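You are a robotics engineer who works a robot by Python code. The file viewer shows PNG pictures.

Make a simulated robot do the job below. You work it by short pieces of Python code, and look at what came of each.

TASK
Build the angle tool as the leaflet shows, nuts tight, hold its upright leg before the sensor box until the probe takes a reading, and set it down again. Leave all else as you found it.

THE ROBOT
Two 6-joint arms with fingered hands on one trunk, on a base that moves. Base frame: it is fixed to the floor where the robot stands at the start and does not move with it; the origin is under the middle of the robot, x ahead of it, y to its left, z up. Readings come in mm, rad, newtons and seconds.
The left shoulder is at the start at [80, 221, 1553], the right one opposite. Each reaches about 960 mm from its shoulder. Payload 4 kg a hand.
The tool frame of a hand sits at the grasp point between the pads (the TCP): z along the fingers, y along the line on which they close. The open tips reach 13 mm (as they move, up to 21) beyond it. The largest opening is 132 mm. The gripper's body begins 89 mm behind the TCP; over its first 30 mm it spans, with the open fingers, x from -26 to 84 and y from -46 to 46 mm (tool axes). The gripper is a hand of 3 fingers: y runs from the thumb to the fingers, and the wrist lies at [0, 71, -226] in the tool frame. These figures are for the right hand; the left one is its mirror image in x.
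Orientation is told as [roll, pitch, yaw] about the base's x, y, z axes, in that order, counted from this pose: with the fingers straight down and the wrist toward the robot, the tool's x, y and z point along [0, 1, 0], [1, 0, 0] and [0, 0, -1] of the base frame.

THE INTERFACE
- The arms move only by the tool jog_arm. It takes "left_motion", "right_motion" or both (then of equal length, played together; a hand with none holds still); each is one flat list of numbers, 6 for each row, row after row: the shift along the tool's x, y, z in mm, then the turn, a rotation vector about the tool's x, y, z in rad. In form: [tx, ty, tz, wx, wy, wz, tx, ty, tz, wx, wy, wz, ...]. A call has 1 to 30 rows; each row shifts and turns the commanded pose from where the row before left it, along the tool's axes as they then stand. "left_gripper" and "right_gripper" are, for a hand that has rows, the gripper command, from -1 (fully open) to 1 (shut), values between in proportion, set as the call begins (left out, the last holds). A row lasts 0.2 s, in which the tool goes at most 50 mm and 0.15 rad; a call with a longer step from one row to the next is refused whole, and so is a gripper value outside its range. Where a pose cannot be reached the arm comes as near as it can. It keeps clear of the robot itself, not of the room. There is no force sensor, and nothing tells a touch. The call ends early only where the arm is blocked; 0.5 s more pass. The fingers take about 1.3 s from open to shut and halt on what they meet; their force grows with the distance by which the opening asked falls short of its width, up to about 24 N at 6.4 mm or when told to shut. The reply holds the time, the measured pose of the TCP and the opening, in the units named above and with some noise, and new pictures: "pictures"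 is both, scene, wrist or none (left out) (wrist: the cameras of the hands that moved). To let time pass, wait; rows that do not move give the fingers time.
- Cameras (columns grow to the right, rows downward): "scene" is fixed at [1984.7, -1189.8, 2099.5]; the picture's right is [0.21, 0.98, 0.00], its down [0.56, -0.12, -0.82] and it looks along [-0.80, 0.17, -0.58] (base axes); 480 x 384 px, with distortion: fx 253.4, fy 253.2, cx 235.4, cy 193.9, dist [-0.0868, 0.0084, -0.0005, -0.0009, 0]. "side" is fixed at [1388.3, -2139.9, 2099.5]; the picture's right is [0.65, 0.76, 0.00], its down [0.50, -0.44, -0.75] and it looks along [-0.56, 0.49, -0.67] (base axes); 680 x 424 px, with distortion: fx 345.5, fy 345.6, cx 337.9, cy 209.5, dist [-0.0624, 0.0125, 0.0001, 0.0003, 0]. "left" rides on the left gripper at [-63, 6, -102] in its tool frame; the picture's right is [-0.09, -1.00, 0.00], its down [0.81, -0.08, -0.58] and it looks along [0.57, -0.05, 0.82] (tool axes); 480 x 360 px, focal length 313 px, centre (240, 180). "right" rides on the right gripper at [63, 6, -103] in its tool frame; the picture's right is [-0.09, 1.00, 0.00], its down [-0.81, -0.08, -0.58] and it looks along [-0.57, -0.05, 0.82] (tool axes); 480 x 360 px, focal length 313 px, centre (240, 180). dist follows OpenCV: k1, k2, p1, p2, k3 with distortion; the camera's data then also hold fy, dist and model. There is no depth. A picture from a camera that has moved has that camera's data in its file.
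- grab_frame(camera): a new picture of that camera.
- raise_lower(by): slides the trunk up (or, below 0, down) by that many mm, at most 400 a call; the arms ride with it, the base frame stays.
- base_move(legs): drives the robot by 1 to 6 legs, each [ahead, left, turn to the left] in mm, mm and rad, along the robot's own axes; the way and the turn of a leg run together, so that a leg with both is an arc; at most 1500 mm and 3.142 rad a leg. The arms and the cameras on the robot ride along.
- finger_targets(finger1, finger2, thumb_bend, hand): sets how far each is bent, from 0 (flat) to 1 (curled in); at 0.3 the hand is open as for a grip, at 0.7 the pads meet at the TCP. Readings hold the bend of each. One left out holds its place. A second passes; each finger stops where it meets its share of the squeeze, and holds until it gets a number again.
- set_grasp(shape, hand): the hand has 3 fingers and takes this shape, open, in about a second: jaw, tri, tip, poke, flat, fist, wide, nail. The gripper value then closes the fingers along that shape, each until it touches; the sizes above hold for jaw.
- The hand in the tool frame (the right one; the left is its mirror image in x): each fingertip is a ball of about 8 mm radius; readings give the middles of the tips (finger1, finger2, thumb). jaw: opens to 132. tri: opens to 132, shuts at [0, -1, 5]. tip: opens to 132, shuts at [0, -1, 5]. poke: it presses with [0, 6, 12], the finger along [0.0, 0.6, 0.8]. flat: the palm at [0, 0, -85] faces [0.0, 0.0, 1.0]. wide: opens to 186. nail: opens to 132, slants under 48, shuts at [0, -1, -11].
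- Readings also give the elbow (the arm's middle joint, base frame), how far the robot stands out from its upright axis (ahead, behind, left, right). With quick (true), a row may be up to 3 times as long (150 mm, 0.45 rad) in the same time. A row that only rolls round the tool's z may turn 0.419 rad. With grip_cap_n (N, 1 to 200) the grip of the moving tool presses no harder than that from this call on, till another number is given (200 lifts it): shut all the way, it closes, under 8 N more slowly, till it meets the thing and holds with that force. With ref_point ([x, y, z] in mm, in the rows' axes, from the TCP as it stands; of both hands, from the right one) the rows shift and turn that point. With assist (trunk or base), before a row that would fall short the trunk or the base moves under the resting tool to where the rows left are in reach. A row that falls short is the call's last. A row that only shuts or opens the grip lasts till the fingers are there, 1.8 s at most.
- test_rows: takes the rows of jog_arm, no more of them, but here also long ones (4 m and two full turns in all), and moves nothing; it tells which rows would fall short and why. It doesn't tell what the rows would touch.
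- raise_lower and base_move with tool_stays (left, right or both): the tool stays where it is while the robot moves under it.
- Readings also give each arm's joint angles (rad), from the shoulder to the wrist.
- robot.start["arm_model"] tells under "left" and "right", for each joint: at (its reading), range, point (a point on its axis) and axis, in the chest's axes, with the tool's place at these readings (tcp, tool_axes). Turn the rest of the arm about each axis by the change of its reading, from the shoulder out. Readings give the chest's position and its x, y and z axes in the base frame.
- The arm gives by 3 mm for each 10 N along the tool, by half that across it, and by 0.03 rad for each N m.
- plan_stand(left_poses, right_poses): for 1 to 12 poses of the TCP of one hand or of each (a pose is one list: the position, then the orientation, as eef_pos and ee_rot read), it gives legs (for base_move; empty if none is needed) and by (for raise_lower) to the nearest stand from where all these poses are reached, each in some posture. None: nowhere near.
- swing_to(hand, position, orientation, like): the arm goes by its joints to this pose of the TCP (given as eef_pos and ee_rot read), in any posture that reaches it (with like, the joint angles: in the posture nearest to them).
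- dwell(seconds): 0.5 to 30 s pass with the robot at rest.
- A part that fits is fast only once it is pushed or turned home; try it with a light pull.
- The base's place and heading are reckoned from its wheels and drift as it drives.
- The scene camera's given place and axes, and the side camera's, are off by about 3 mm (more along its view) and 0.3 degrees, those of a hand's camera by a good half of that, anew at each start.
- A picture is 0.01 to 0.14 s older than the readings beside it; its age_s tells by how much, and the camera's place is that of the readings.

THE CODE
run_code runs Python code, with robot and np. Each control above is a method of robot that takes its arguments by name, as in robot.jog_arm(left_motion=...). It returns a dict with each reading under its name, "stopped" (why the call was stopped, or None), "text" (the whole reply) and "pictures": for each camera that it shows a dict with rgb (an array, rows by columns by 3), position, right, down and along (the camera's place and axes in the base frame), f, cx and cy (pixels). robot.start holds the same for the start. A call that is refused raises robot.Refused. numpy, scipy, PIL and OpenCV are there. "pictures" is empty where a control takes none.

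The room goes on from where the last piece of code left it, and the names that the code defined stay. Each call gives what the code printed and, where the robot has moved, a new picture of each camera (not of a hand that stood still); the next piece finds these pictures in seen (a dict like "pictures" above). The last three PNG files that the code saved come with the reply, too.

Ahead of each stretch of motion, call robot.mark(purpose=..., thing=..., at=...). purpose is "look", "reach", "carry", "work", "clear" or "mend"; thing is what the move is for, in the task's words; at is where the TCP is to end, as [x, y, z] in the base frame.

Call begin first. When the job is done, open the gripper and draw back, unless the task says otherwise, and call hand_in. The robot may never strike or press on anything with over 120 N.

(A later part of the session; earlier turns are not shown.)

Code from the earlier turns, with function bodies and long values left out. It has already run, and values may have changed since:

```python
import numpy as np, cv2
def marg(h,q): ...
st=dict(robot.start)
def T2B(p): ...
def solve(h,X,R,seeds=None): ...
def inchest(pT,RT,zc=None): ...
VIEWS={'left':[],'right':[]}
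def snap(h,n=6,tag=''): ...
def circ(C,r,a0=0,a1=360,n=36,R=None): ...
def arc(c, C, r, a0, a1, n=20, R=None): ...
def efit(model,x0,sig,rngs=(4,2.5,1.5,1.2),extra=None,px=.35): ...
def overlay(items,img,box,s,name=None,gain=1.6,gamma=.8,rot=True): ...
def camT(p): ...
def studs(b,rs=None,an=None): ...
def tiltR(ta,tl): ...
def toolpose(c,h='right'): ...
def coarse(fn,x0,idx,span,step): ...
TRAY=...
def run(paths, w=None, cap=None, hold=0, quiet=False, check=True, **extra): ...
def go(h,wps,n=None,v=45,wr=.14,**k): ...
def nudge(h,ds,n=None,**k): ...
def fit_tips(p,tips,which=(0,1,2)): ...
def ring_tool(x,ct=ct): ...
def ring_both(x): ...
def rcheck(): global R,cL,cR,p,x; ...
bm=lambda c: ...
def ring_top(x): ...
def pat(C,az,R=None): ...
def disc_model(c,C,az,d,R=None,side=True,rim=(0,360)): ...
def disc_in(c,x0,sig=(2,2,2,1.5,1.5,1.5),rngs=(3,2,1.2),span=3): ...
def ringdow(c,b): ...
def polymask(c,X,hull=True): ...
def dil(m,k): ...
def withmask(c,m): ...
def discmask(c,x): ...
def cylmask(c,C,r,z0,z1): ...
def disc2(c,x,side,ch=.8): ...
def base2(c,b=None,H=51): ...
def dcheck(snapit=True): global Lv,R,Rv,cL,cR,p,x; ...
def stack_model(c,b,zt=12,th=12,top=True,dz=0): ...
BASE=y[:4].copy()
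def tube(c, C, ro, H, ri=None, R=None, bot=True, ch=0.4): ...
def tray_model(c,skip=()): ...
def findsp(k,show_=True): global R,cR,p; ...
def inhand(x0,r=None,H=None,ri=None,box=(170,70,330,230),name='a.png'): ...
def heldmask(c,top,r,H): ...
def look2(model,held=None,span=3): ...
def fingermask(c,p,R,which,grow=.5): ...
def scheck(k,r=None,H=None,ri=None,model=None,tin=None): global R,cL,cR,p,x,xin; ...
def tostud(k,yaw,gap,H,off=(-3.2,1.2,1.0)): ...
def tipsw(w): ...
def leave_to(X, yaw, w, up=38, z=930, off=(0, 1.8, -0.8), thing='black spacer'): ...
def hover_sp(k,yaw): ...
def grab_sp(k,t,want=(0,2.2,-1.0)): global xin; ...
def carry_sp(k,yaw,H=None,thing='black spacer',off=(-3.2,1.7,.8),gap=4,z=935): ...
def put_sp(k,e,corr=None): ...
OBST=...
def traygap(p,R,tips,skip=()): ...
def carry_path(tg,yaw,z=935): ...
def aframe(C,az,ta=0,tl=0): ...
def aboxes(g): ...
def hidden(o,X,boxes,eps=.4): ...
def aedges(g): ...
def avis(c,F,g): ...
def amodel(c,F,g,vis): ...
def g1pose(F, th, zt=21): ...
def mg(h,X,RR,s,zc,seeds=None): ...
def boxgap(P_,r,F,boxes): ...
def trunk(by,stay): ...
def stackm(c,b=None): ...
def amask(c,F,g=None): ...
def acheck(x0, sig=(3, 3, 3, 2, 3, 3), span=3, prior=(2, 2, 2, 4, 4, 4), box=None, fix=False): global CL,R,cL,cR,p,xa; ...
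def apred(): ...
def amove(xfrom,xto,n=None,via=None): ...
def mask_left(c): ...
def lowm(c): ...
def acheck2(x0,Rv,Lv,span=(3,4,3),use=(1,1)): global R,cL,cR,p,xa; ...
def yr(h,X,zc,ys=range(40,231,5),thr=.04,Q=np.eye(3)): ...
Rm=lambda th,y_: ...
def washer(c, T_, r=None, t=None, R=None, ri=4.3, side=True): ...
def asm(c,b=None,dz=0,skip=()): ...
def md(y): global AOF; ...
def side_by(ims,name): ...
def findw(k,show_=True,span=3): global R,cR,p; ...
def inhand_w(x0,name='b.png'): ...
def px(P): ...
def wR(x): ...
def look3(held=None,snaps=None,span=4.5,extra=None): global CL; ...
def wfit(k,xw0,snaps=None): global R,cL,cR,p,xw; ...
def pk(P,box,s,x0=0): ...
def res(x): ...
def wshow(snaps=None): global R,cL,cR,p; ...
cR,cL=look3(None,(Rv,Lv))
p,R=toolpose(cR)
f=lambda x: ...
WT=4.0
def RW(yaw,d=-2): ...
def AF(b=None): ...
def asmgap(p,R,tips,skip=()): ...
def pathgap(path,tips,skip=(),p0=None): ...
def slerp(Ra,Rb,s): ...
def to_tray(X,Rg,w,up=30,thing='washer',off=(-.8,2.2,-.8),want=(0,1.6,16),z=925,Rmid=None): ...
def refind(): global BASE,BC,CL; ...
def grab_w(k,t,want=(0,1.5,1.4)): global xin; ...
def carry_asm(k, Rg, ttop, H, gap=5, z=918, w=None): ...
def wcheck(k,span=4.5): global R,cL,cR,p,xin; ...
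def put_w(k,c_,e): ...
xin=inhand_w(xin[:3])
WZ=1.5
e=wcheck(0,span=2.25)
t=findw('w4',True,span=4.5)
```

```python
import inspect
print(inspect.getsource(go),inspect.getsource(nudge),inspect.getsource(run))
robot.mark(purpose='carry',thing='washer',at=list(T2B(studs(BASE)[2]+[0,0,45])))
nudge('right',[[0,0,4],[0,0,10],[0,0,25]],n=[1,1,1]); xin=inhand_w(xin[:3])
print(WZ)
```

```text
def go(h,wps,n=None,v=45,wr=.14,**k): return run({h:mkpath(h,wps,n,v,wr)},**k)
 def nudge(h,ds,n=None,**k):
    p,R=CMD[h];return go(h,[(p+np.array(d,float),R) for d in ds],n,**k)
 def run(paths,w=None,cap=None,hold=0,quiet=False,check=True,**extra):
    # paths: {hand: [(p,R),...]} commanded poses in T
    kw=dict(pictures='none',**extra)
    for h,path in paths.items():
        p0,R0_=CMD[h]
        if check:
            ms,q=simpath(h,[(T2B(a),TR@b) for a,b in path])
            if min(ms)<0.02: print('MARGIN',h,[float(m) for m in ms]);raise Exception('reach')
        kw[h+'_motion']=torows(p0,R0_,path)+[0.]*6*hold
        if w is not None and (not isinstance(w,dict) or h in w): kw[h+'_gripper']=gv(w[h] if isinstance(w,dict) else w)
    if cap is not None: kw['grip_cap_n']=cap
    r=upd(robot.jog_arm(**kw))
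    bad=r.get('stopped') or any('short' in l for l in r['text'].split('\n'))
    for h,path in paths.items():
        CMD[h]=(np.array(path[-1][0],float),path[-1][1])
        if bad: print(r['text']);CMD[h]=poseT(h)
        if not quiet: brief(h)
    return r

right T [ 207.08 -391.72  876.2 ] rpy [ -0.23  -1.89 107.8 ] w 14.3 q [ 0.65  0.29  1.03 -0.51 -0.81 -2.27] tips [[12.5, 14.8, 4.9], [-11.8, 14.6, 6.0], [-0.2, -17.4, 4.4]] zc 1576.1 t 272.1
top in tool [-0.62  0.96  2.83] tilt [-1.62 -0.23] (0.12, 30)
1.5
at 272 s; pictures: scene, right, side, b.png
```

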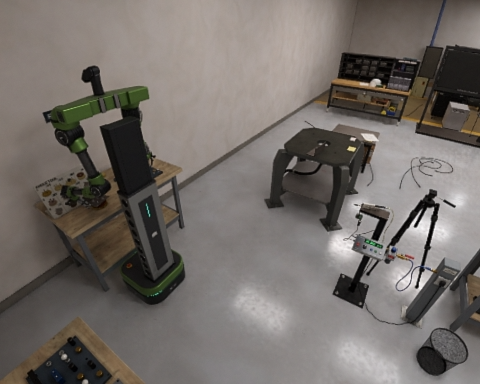

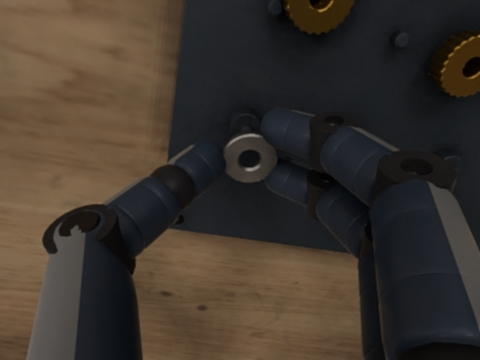

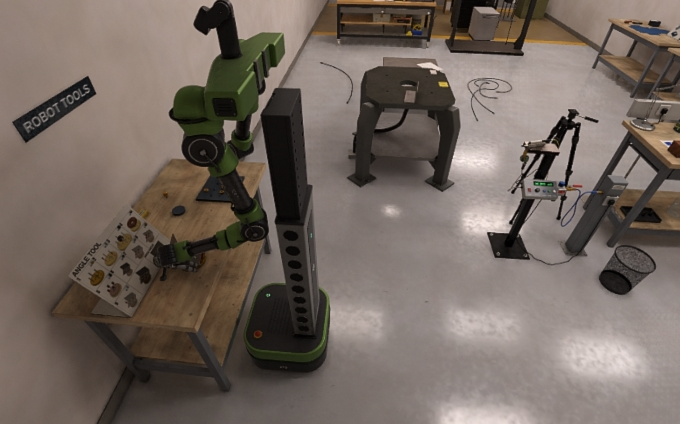

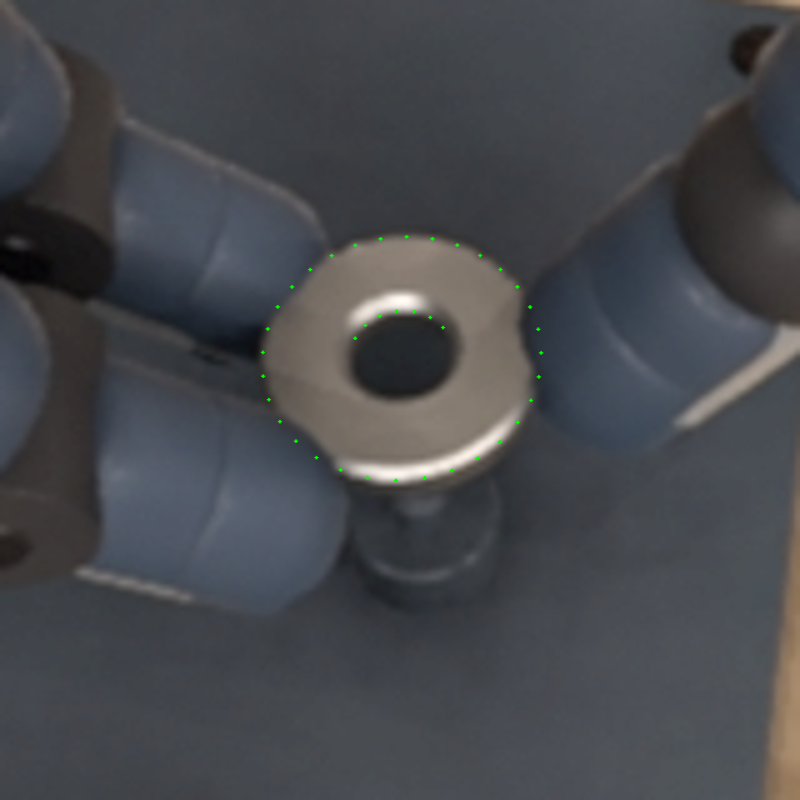

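```python
WZ=2.0
carry_asm(2,RW(170),xin[:3],WT,gap=4); e=wcheck(2)
```

```text
way (14.1, 'plate', array([100., 268., 899.]))
right T [103.09 265.74 898.8 ] rpy [  0.17  -2.18 169.74] w 14.2 q [-0.97  0.06  1.4  -0.64 -1.23 -1.84] tips [[12.5, 14.8, 4.9], [-11.8, 14.6, 6.0], [-0.2, -17.4, 4.4]] zc 1575.2 t 277.1
locate [-1.09 -2.75 -0.78 -4.67 -2.45  6.31] (0.25, 76)
locate [ 0.06  1.32 -0.3  -0.73  0.23  0.03] (0.2, 274)
in tool [-0.42  1.07  2.07 -1.36  0.65] (0.11, 36) 
bottom - stud top [-0.2  -1.96  4.52] cmd-tool [-2.03  4.35  0.75] {'leg': 38.0, 'plate': 14.0, 's0': 40.9, 's1': 24.3, 's2': 5.6, 's3': 37.0}
at 277 s; pictures: scene, right, side, a.png
```

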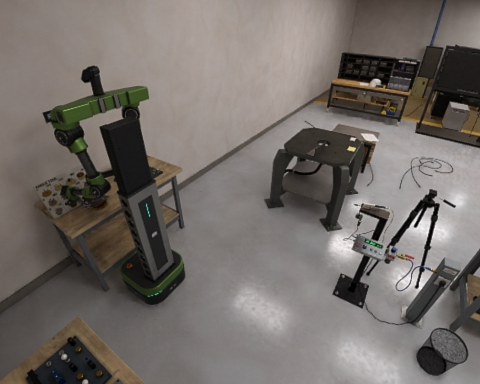

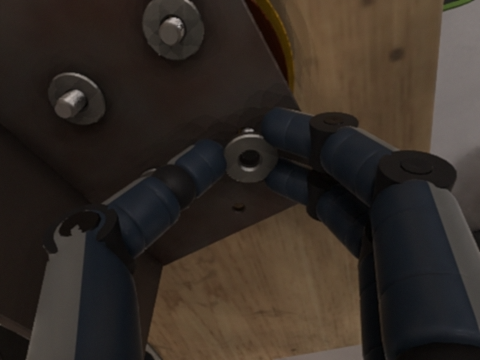

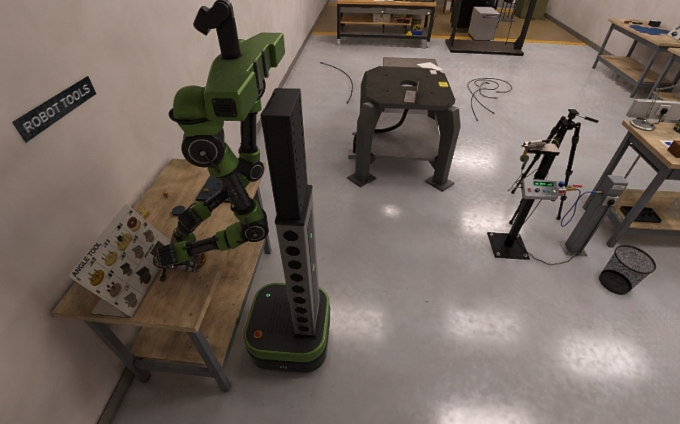

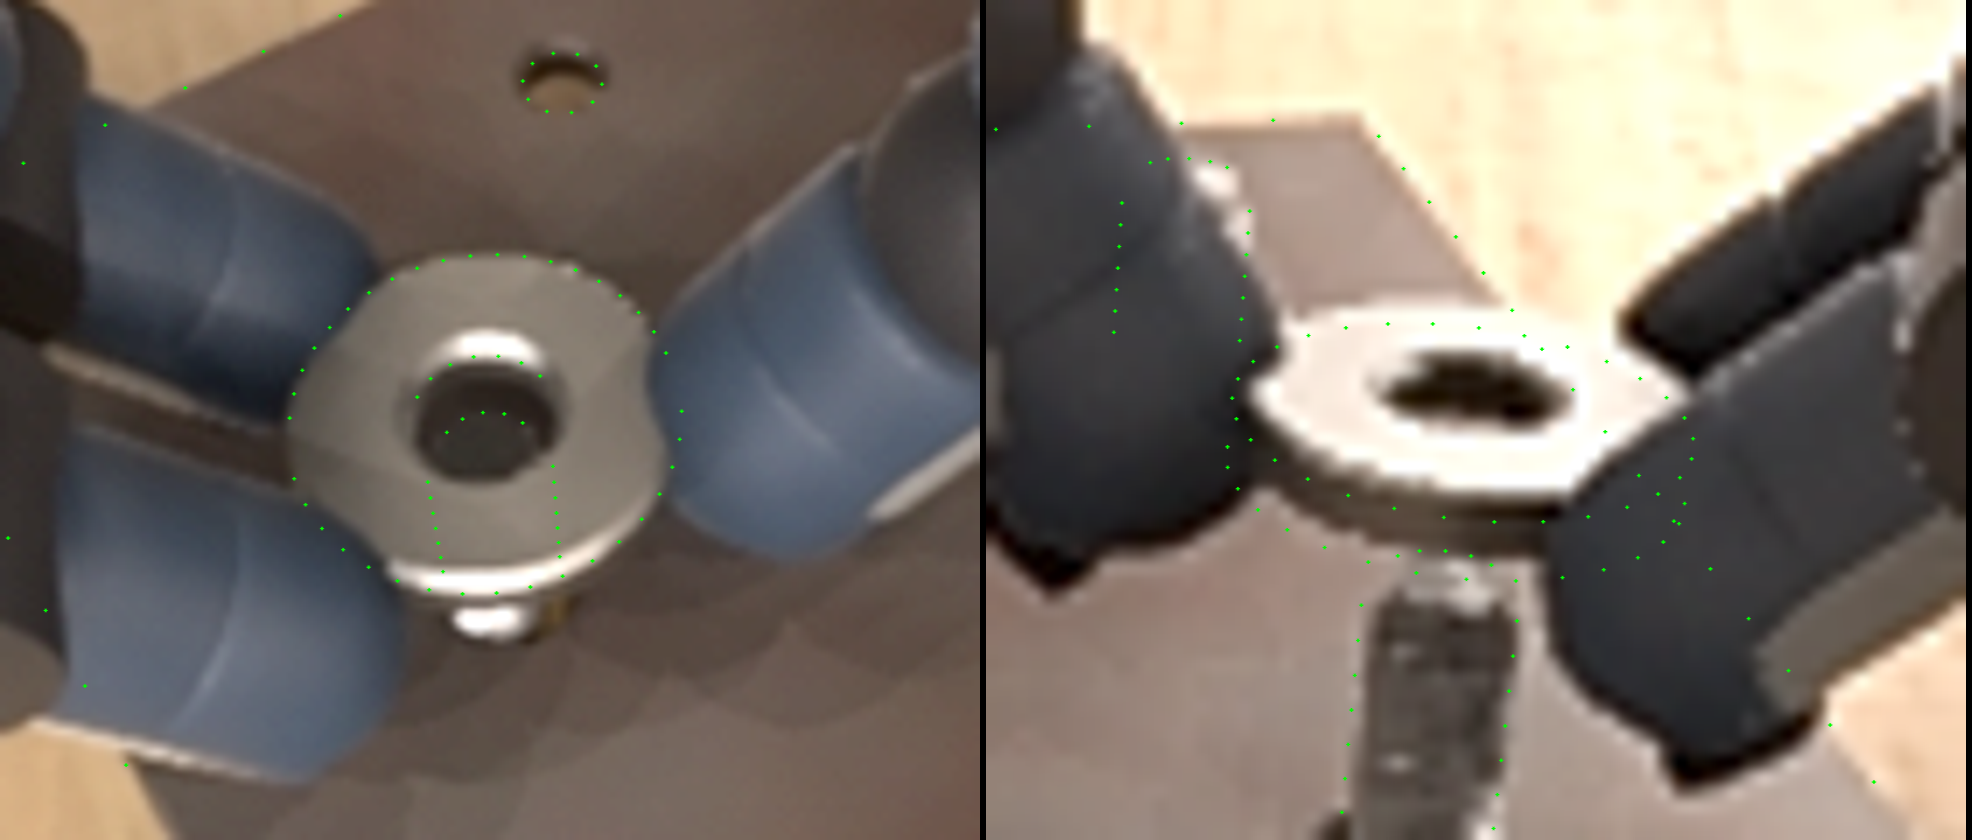

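```python
nudge('right',[[0.1,0.8,-3.3]],n=[1]); e=wcheck(2,span=2.25)
```

```text
right T [102.81 265.88 896.4 ] rpy [  0.17  -2.18 169.74] w 14.2 q [-0.97  0.06  1.38 -0.64 -1.22 -1.84] tips [[12.5, 14.8, 4.9], [-11.8, 14.6, 6.0], [-0.2, -17.4, 4.4]] zc 1575.2 t 277.7
locate [-0.24 -2.4  -1.58 -4.07  2.47  4.6 ] (0.26, 77)
locate [ 0.03  1.44 -0.35 -1.09  0.18 -0.12] (0.22, 278)
in tool [-0.4   1.08  2.06 -1.15  0.79] (0.13, 36) 
bottom - stud top [ 0.12 -0.64  1.43] cmd-tool [-2.29  3.8   0.55] {'leg': 37.0, 'plate': 10.9, 's0': 39.8, 's1': 21.8, 's2': 5.5, 's3': 38.1}
at 278 s; pictures: scene, right, side, a.png
```

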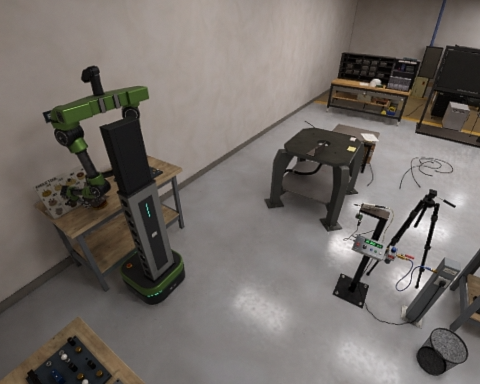

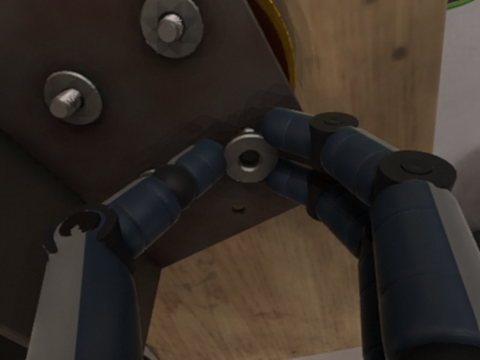

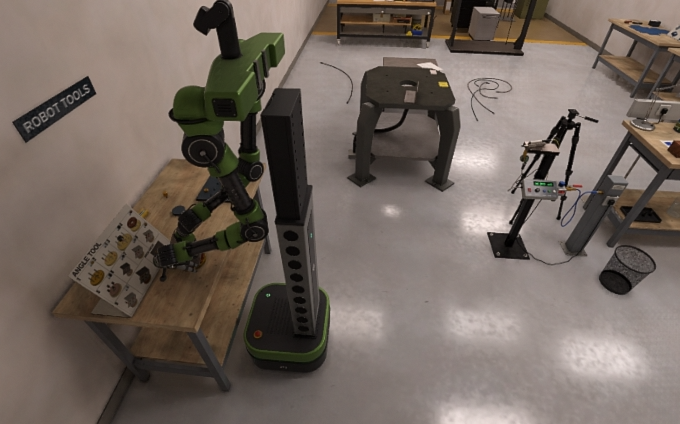

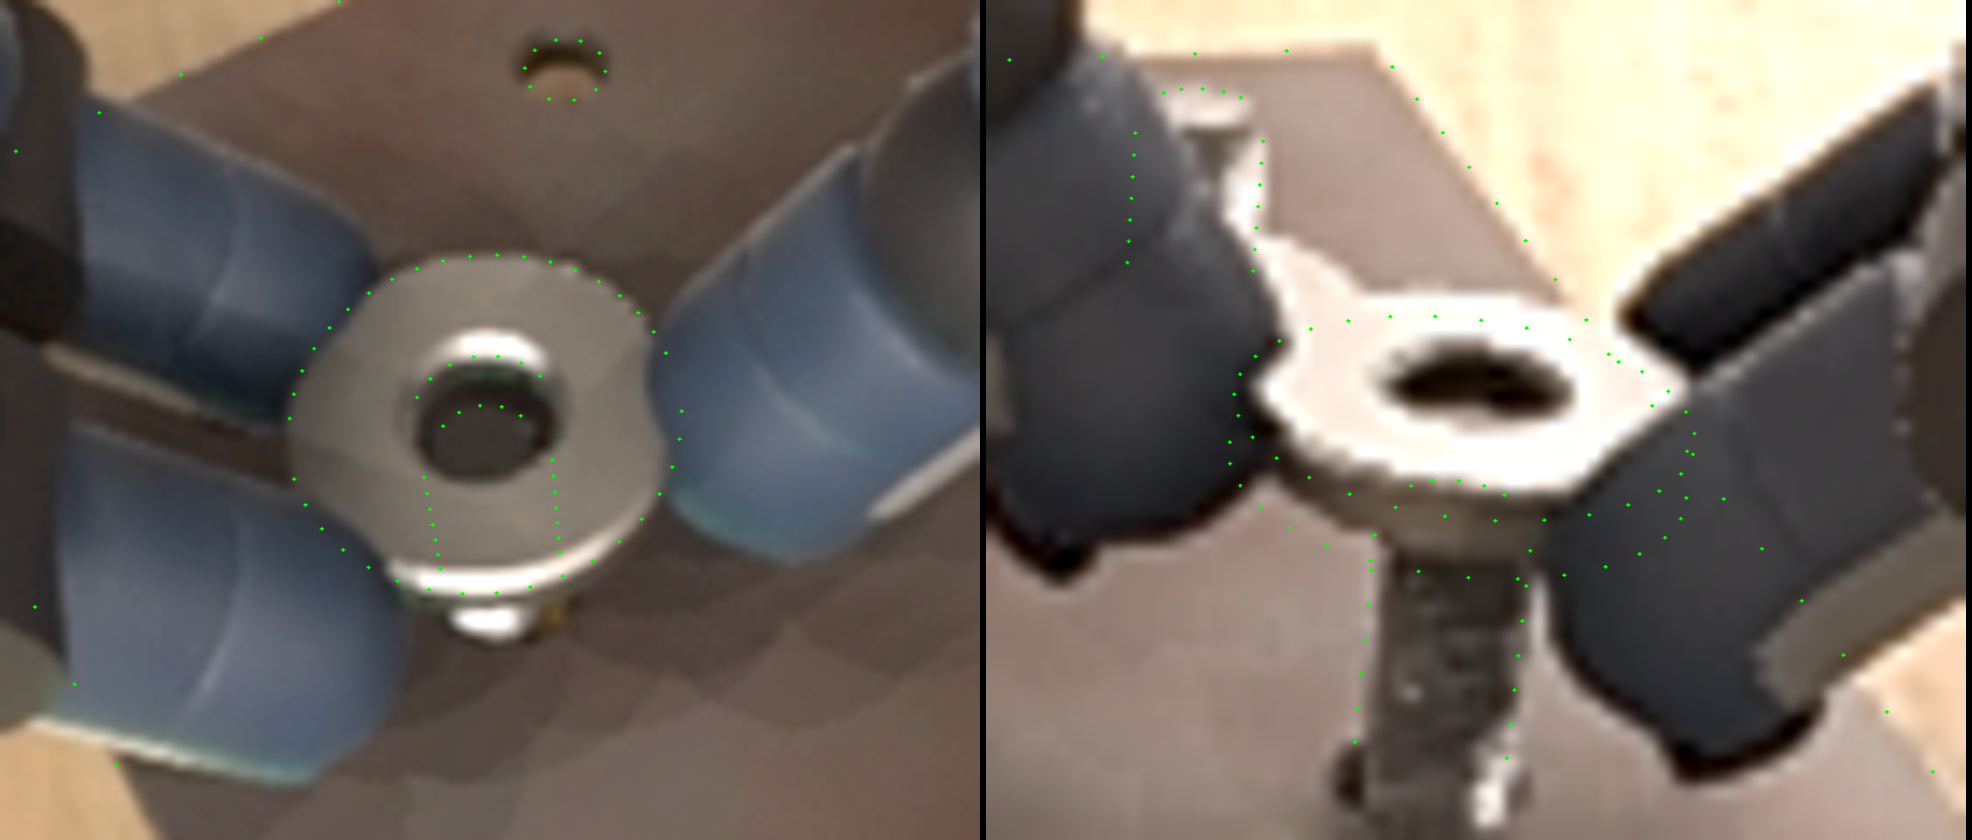

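```python
WZ=1.2
e=e+[0,0,1.0]
put_w(2,(0.0,0.9),e)
```

```text
locate [-0.5  -2.39 -0.74 -5.21  0.67  5.64] (0.22, 71)
locate [-0.03  1.38 -0.37 -1.45  0.25 -0.1 ] (0.2, 279)
in tool [ 0.01  1.12  1.31 -0.82  1.07] (0.2, 34) 
bottom - stud top [ 0.45  0.71 -6.7 ] cmd-tool [-2.72  2.93  0.5 ] {'leg': 36.3, 'plate': 2.0, 's0': 35.9, 's1': 16.8, 's2': 5.9, 's3': 39.3}
at 280 s; pictures: scene, right, side, a.png, b.png
```

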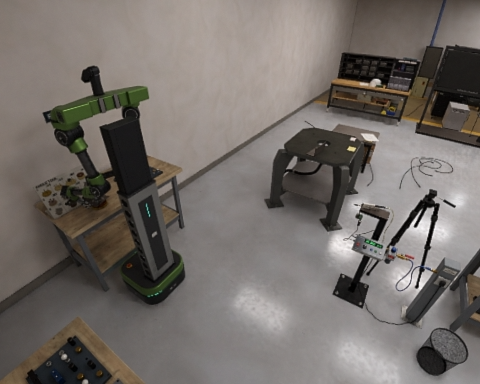

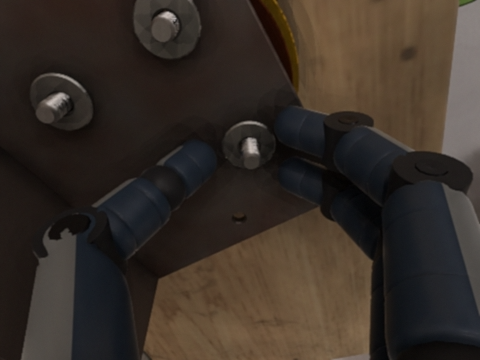

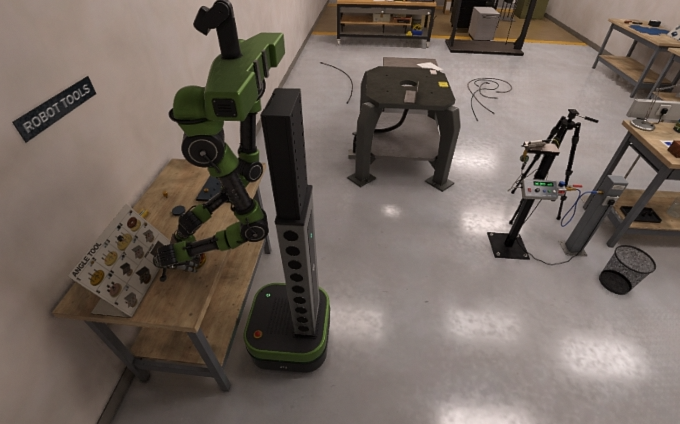

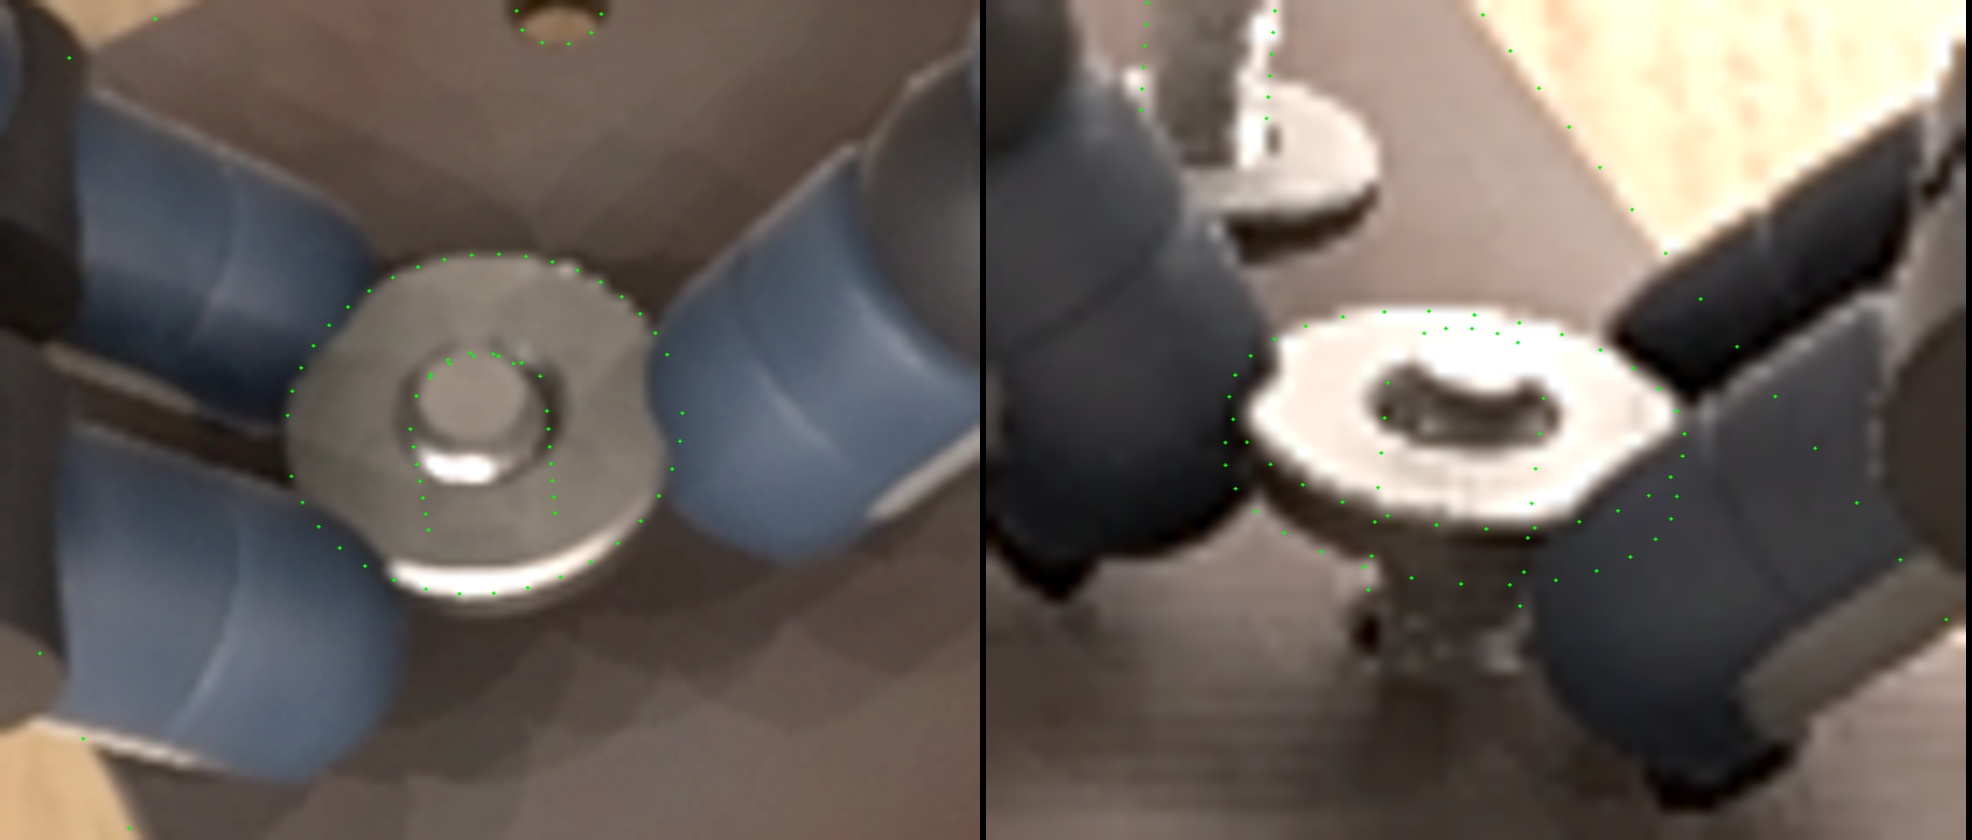

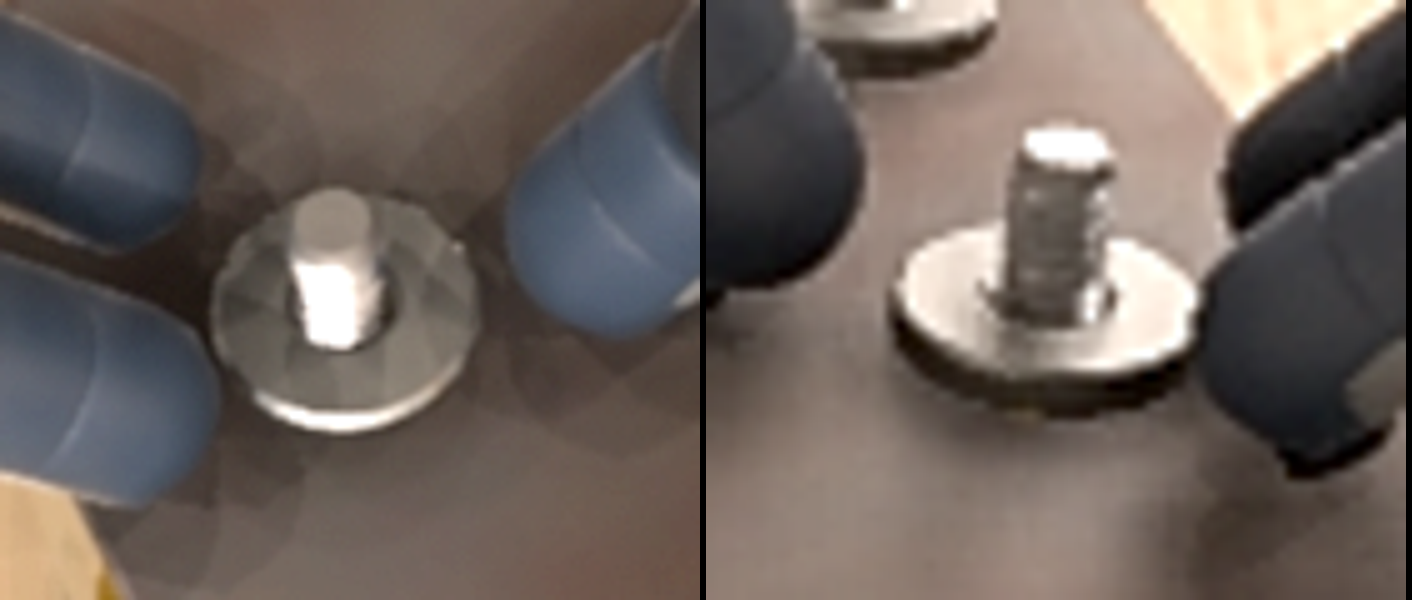

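```python
for k in range(4):
    S=studs(BASE)[k]
    for z in (890,905,920): print(k,z,yr('right',np.r_[S[:2],z],1576,ys=range(40,261,5)))
print('      ',''.join(('%-4d'%y) for y in range(40,261,20)))
X=TRAY['nut1'][0]
print('tray  ',yr('right',X,1576,ys=range(40,261,5)))
print([(y,traygap(X,RW(y),tipsw(30),skip=('nut1',))) for y in (100,110,120)])
to_tray(X,RW(114),30,thing='nut',want=(0,1.6,17)); t=findw('nut1')
```

```text
0 890 ###################################..........
0 905 .....##############################..........
0 920 ........###########################..........
1 890 ####################################.........
1 905 ####################################.........
1 920 ......##############################.........
2 890 ......###############################........
2 905 .........############################........
2 920 ...........##########################........
3 890 ........###########################..........
3 905 .........##########################..........
3 920 ...........########################..........
       40  60  80  100 120 140 160 180 200 220 240 260 
tray   #####################........................
[(100, ('peg1', -2.7)), (110, ('peg1', -2.7)), (120, ('peg1', -1.1))]
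up (9.5, 'plate', array([100., 270., 895.]))
way (20.9, 's3', array([104., 227., 920.]))
right T [ 148.82 -248.78  871.4 ] rpy [ -0.29  -1.83 113.64] w 29.3 q [ 0.44 -0.08  1.47 -0.53 -0.92 -2.19] tips [[12.2, 23.2, 5.6], [-12.3, 23.0, 4.7], [-0.3, -23.5, 4.6]] zc 1576.0 t 284.4
locate [-2.37 -1.32 -0.64 -1.22 -0.89  2.66] (0.27, 102)
nut1 [ 147.36 -247.75] (0.29, 32) top in tool [-1.38  2.21 17.93] cmd-tool [ 0.23  3.16 -1.7 ]
at 284 s; pictures: scene, right, side, a.png
```

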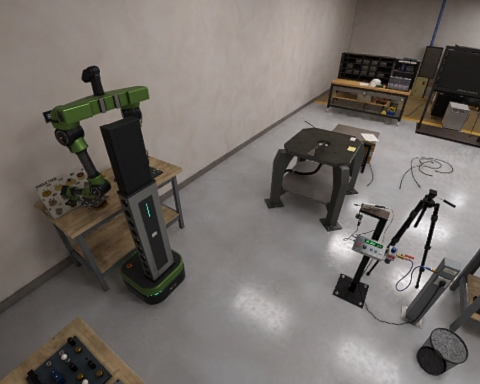

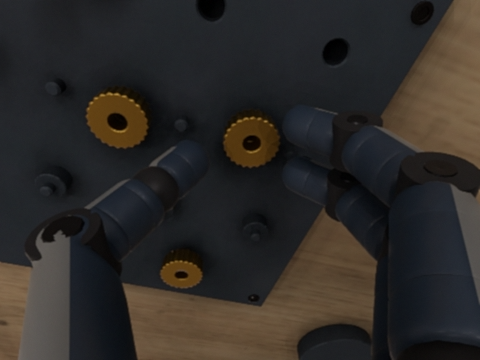

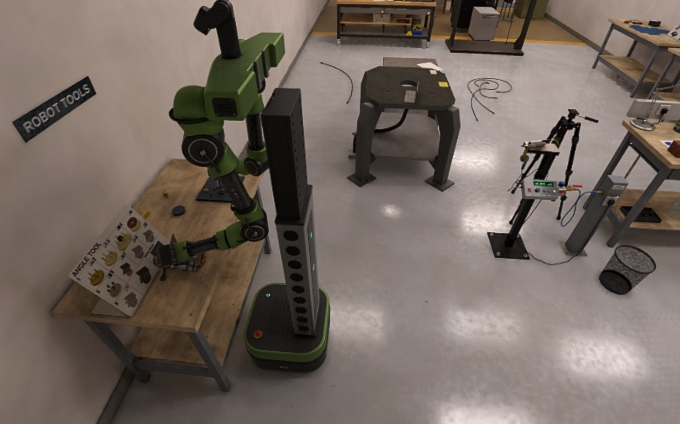

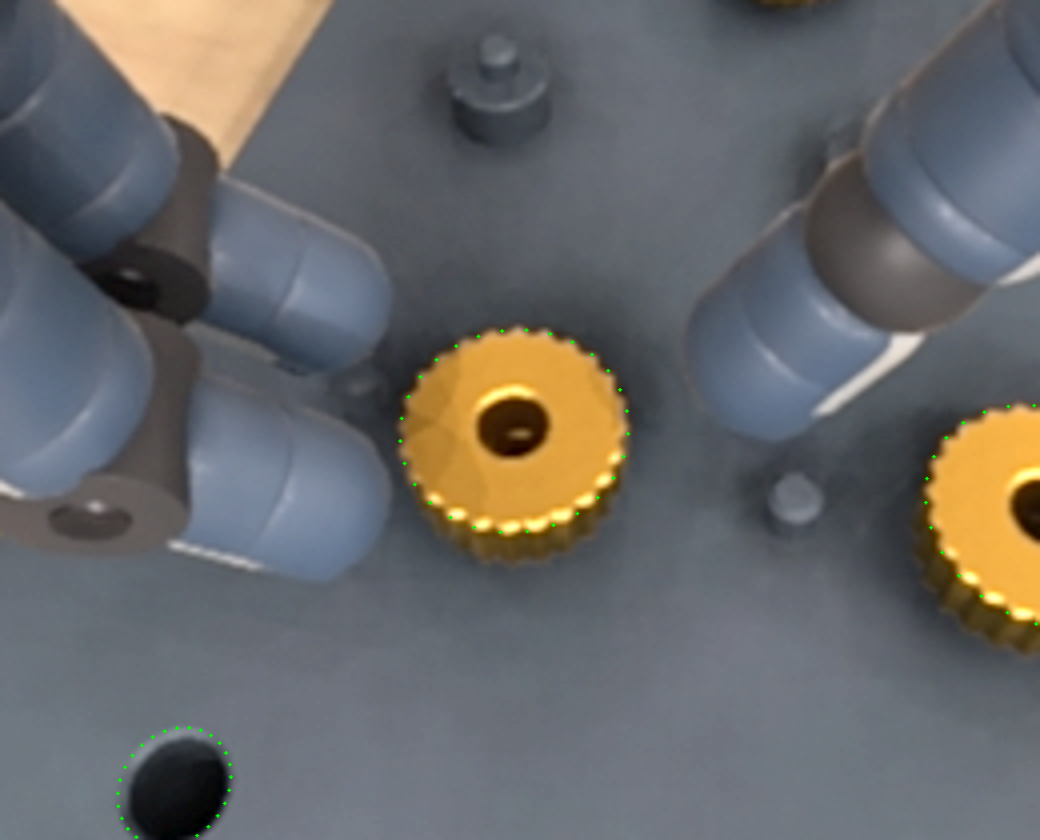

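```python
print(OBST)
im=overlay([(cR,circ([C[0],C[1],z1],rr,n=14)) for k,(C,rr,z1) in OBST.items()],cR['img'],(160,80,440,260),6,'a.png',gain=2.2)
X=TRAY['nut1'][0]
for y in (70,75,80,85,90,125,130,134,137,140):
    Rg=RW(y);pg=X-Rg@[0,1.5,1.0]
    Xc,Rc=inchest(pg+[-1.5,2.6,-2],Rg,1576);q=solve('right',Xc,Rc,seeds=[(-.5,-2.2),(-.6,-1.)])
    print(y,[traygap(pg,Rg,tipsw(w),skip=('nut1',)) for w in (30,27,18)],None if q is None else (round(marg('right',q),3),q.round(2)))
```

```text
{'ball1': ([101.3, -336], 10, 872), 'ball2': ([101, -392], 10, 872), 'peg1': ([153, -224.3], 3, 843), 'peg2': ([152.6, -280.3], 3, 843), 'peg3': ([152.2, -336.3], 3, 843), 'peg4': ([151.8, -392.3], 3, 843)}
70 [('peg1', 1.1), ('peg1', 1.4), ('peg1', 3.3)] (np.float64(0.656), array([ 0.38,  0.06,  0.  ,  1.25, -0.68, -1.35, -1.43]))
75 [('peg1', 2.7), ('peg1', 3.1), ('peg1', 4.8)] (np.float64(0.708), array([ 0.38,  0.04,  0.  ,  1.27, -0.69, -1.3 , -1.5 ]))
80 [('peg1', 2.0), ('peg1', 2.3), ('peg1', 4.1)] (np.float64(0.761), array([ 0.38,  0.03,  0.  ,  1.29, -0.69, -1.25, -1.57]))
85 [('peg1', 0.4), ('peg1', 0.8), ('peg1', 2.7)] (np.float64(0.816), array([ 0.38,  0.01,  0.  ,  1.3 , -0.69, -1.19, -1.64]))
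90 [('peg1', -0.8), ('peg1', -0.5), ('peg1', 1.3)] (np.float64(0.871), array([ 0.39, -0.  ,  0.  ,  1.32, -0.68, -1.14, -1.72]))
125 [('peg1', 0.3), ('peg1', -0.3), ('peg1', -1.1)] (np.float64(0.592), array([ 0.46, -0.08,  0.  ,  1.4 , -0.44, -0.77, -2.41]))
130 [('peg1', 1.8), ('peg1', 1.0), ('peg1', -0.3)] (np.float64(0.46), array([ 0.47, -0.08,  0.  ,  1.41, -0.37, -0.74, -2.54]))
134 [('peg1', 3.1), ('peg1', 2.3), ('peg1', 0.5)] (np.float64(0.346), array([ 0.49, -0.09,  0.  ,  1.41, -0.3 , -0.71, -2.66]))
137 [('peg1', 4.2), ('peg1', 3.3), ('peg1', 1.2)] (np.float64(0.256), array([ 0.49, -0.09,  0.  ,  1.41, -0.25, -0.69, -2.75]))
140 [('peg1', 5.3), ('peg1', 4.3), ('peg1', 2.0)] (np.float64(0.164), array([ 0.5 , -0.09,  0.  ,  1.41, -0.19, -0.68, -2.84]))
at 284 s; pictures: a.png
```

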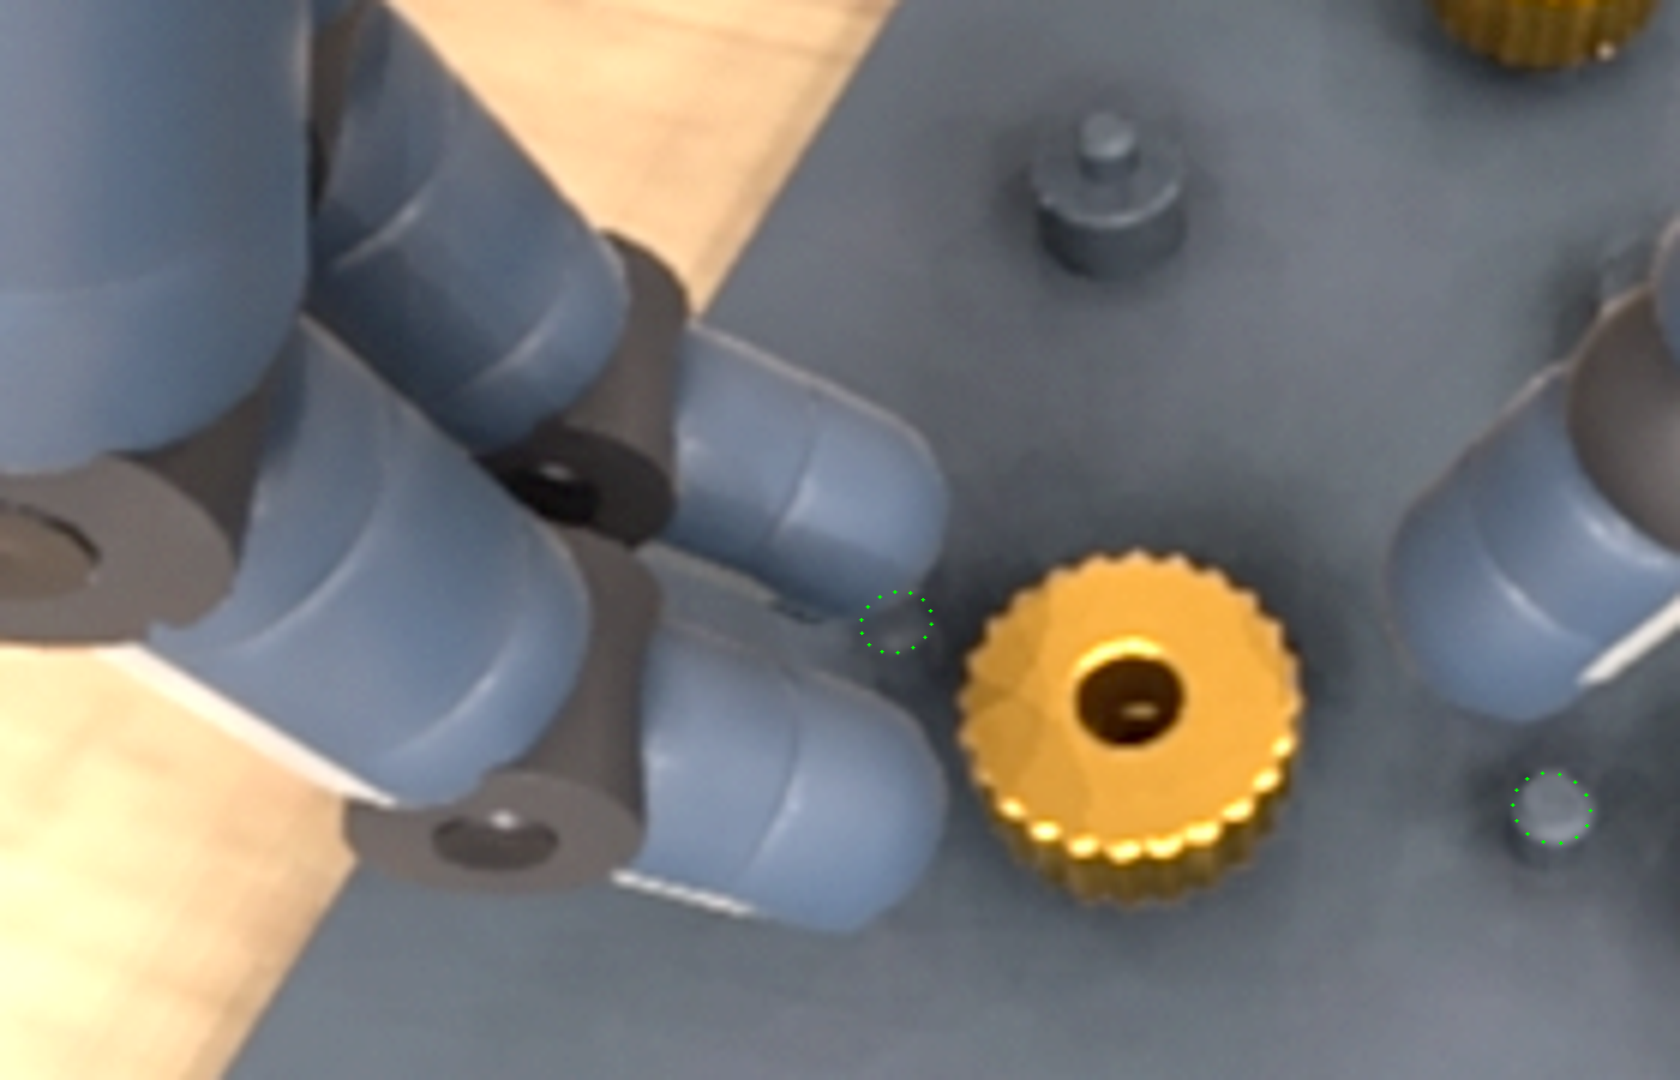

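```python
X=np.r_[147.36,-247.75,852.5];TRAY['nut1']=(X,13);Rg=RW(139)
off=np.array([-0.9,2.8,-1.7])
go('right',[(X-RW(130)@[0,1.6,14]+off,RW(130)),(X-Rg@[0,1.6,8]+off,Rg)],n=[2,2]); t=findw('nut1')
```

```text
right T [ 149.52 -248.07  860.3 ] rpy [  0.34  -1.83 138.62] w 29.3 q [ 0.5  -0.1   1.46 -0.22 -0.71 -2.8 ] tips [[12.2, 23.2, 5.6], [-12.3, 23.0, 4.7], [-0.3, -23.5, 4.6]] zc 1576.0 t 285.7
locate [-2.77 -0.91 -0.18 -2.62 -5.83  3.13] (0.36, 66)
nut1 [ 147.6  -247.67] (0.3, 32) top in tool [-0.79  0.78  7.68] cmd-tool [ 0.04  2.73 -1.42]
at 286 s; pictures: scene, right, side, a.png
```

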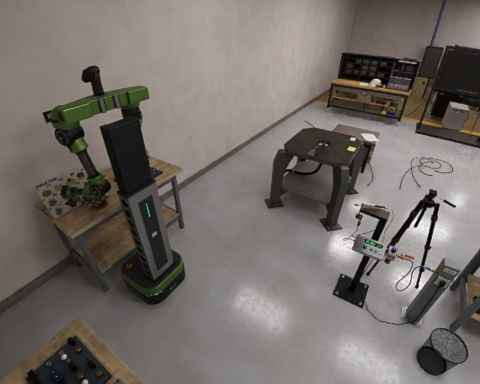

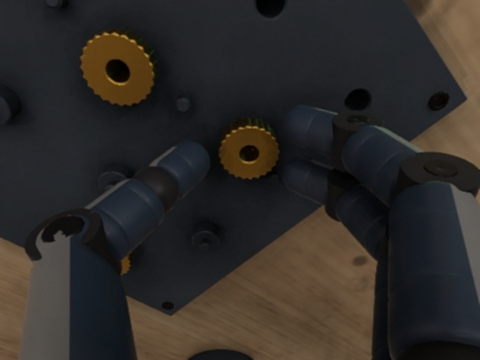

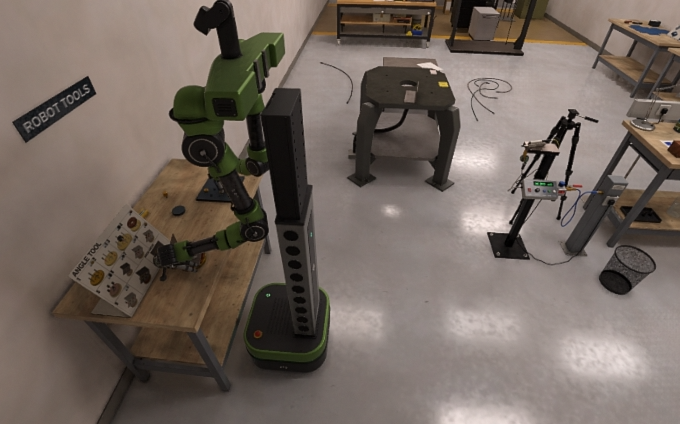

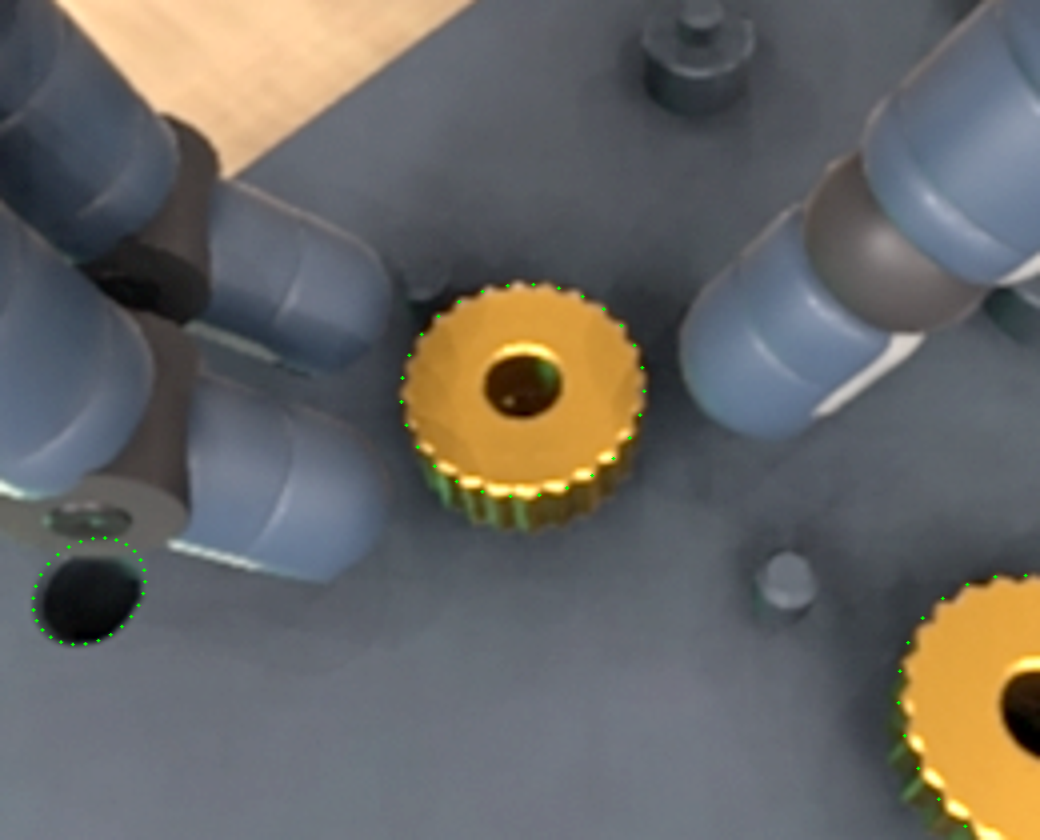

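```python
NR=13.0;NH=15.2
def inhand_n(x0,name='b.png'):
    Rv=snap('right');c=camT(Rv);p,R=toolpose(c);c=withmask(c,fingermask(c,p,R,[0],0))
    def f(x):
        Rr=tiltR(x[3],x[4]);T_=p+R@x[:3];return [(c,circ(T_-Rr@[0,0,.3],NR-.15,n=40,R=Rr)),(c,arc(c,T_-Rr@[0,0,.7],4.2,120,240,7,Rr))]
    x0=coarse(f,np.r_[x0,0,0],(0,1),(2.25,2.25),(.75,.75));x,sd,q=efit(f,x0,[1.5,1.5,.7,4,4],(1.5,1.2,1));print('top in tool',x[:3],'tilt',x[3:],q)
    overlay(f(x),c['img'],(170,70,330,230),5,name,gain=1.6);return x
want=np.array([-.3,1.5,1.3]);d=R@(t-want)*[.8,.8,1];nudge('right',[d],n=[2]);t=findw('nut1',False)
assert np.abs(t-want).max()<1.5
nudge('right',[[0,0,0]],n=[1],w=0,cap=8,hold=2)
xin=inhand_n([0,1.5,t[2]]);print(fit_tips(VIEWS['right'][-1],np.array(st['right_fingertips'])))
```

```text
right T [ 150.43 -247.7   853.1 ] rpy [  0.23  -1.83 138.51] w 29.3 q [ 0.5  -0.09  1.43 -0.22 -0.69 -2.79] tips [[12.2, 23.2, 5.6], [-12.3, 23.0, 4.7], [-0.3, -23.5, 4.6]] zc 1576.0 t 286.5
locate [-2.55 -0.77 -0.73 -3.3  -6.16  1.79] (0.32, 64)
nut1 [ 147.48 -247.67] (0.35, 31) top in tool [0.32 1.77 1.04] cmd-tool [-0.59  2.45 -1.15]
right T [ 150.36 -247.63  853.  ] rpy [  0.34  -1.78 138.51] w 18.6 q [ 0.5  -0.09  1.43 -0.22 -0.69 -2.79] tips [[12.5, 15.9, 5.0], [-11.6, 17.9, 5.3], [0.6, -18.2, 4.2]] zc 1576.0 t 288.1
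top in tool [-0.02  1.57  1.02] tilt [-1.65  0.91] (0.27, 36)
[[ 12.    16.18   4.41]
 [-12.    17.2    3.12]
 [  0.   -17.21   4.17]]
at 288 s; pictures: scene, right, side, b.png
```

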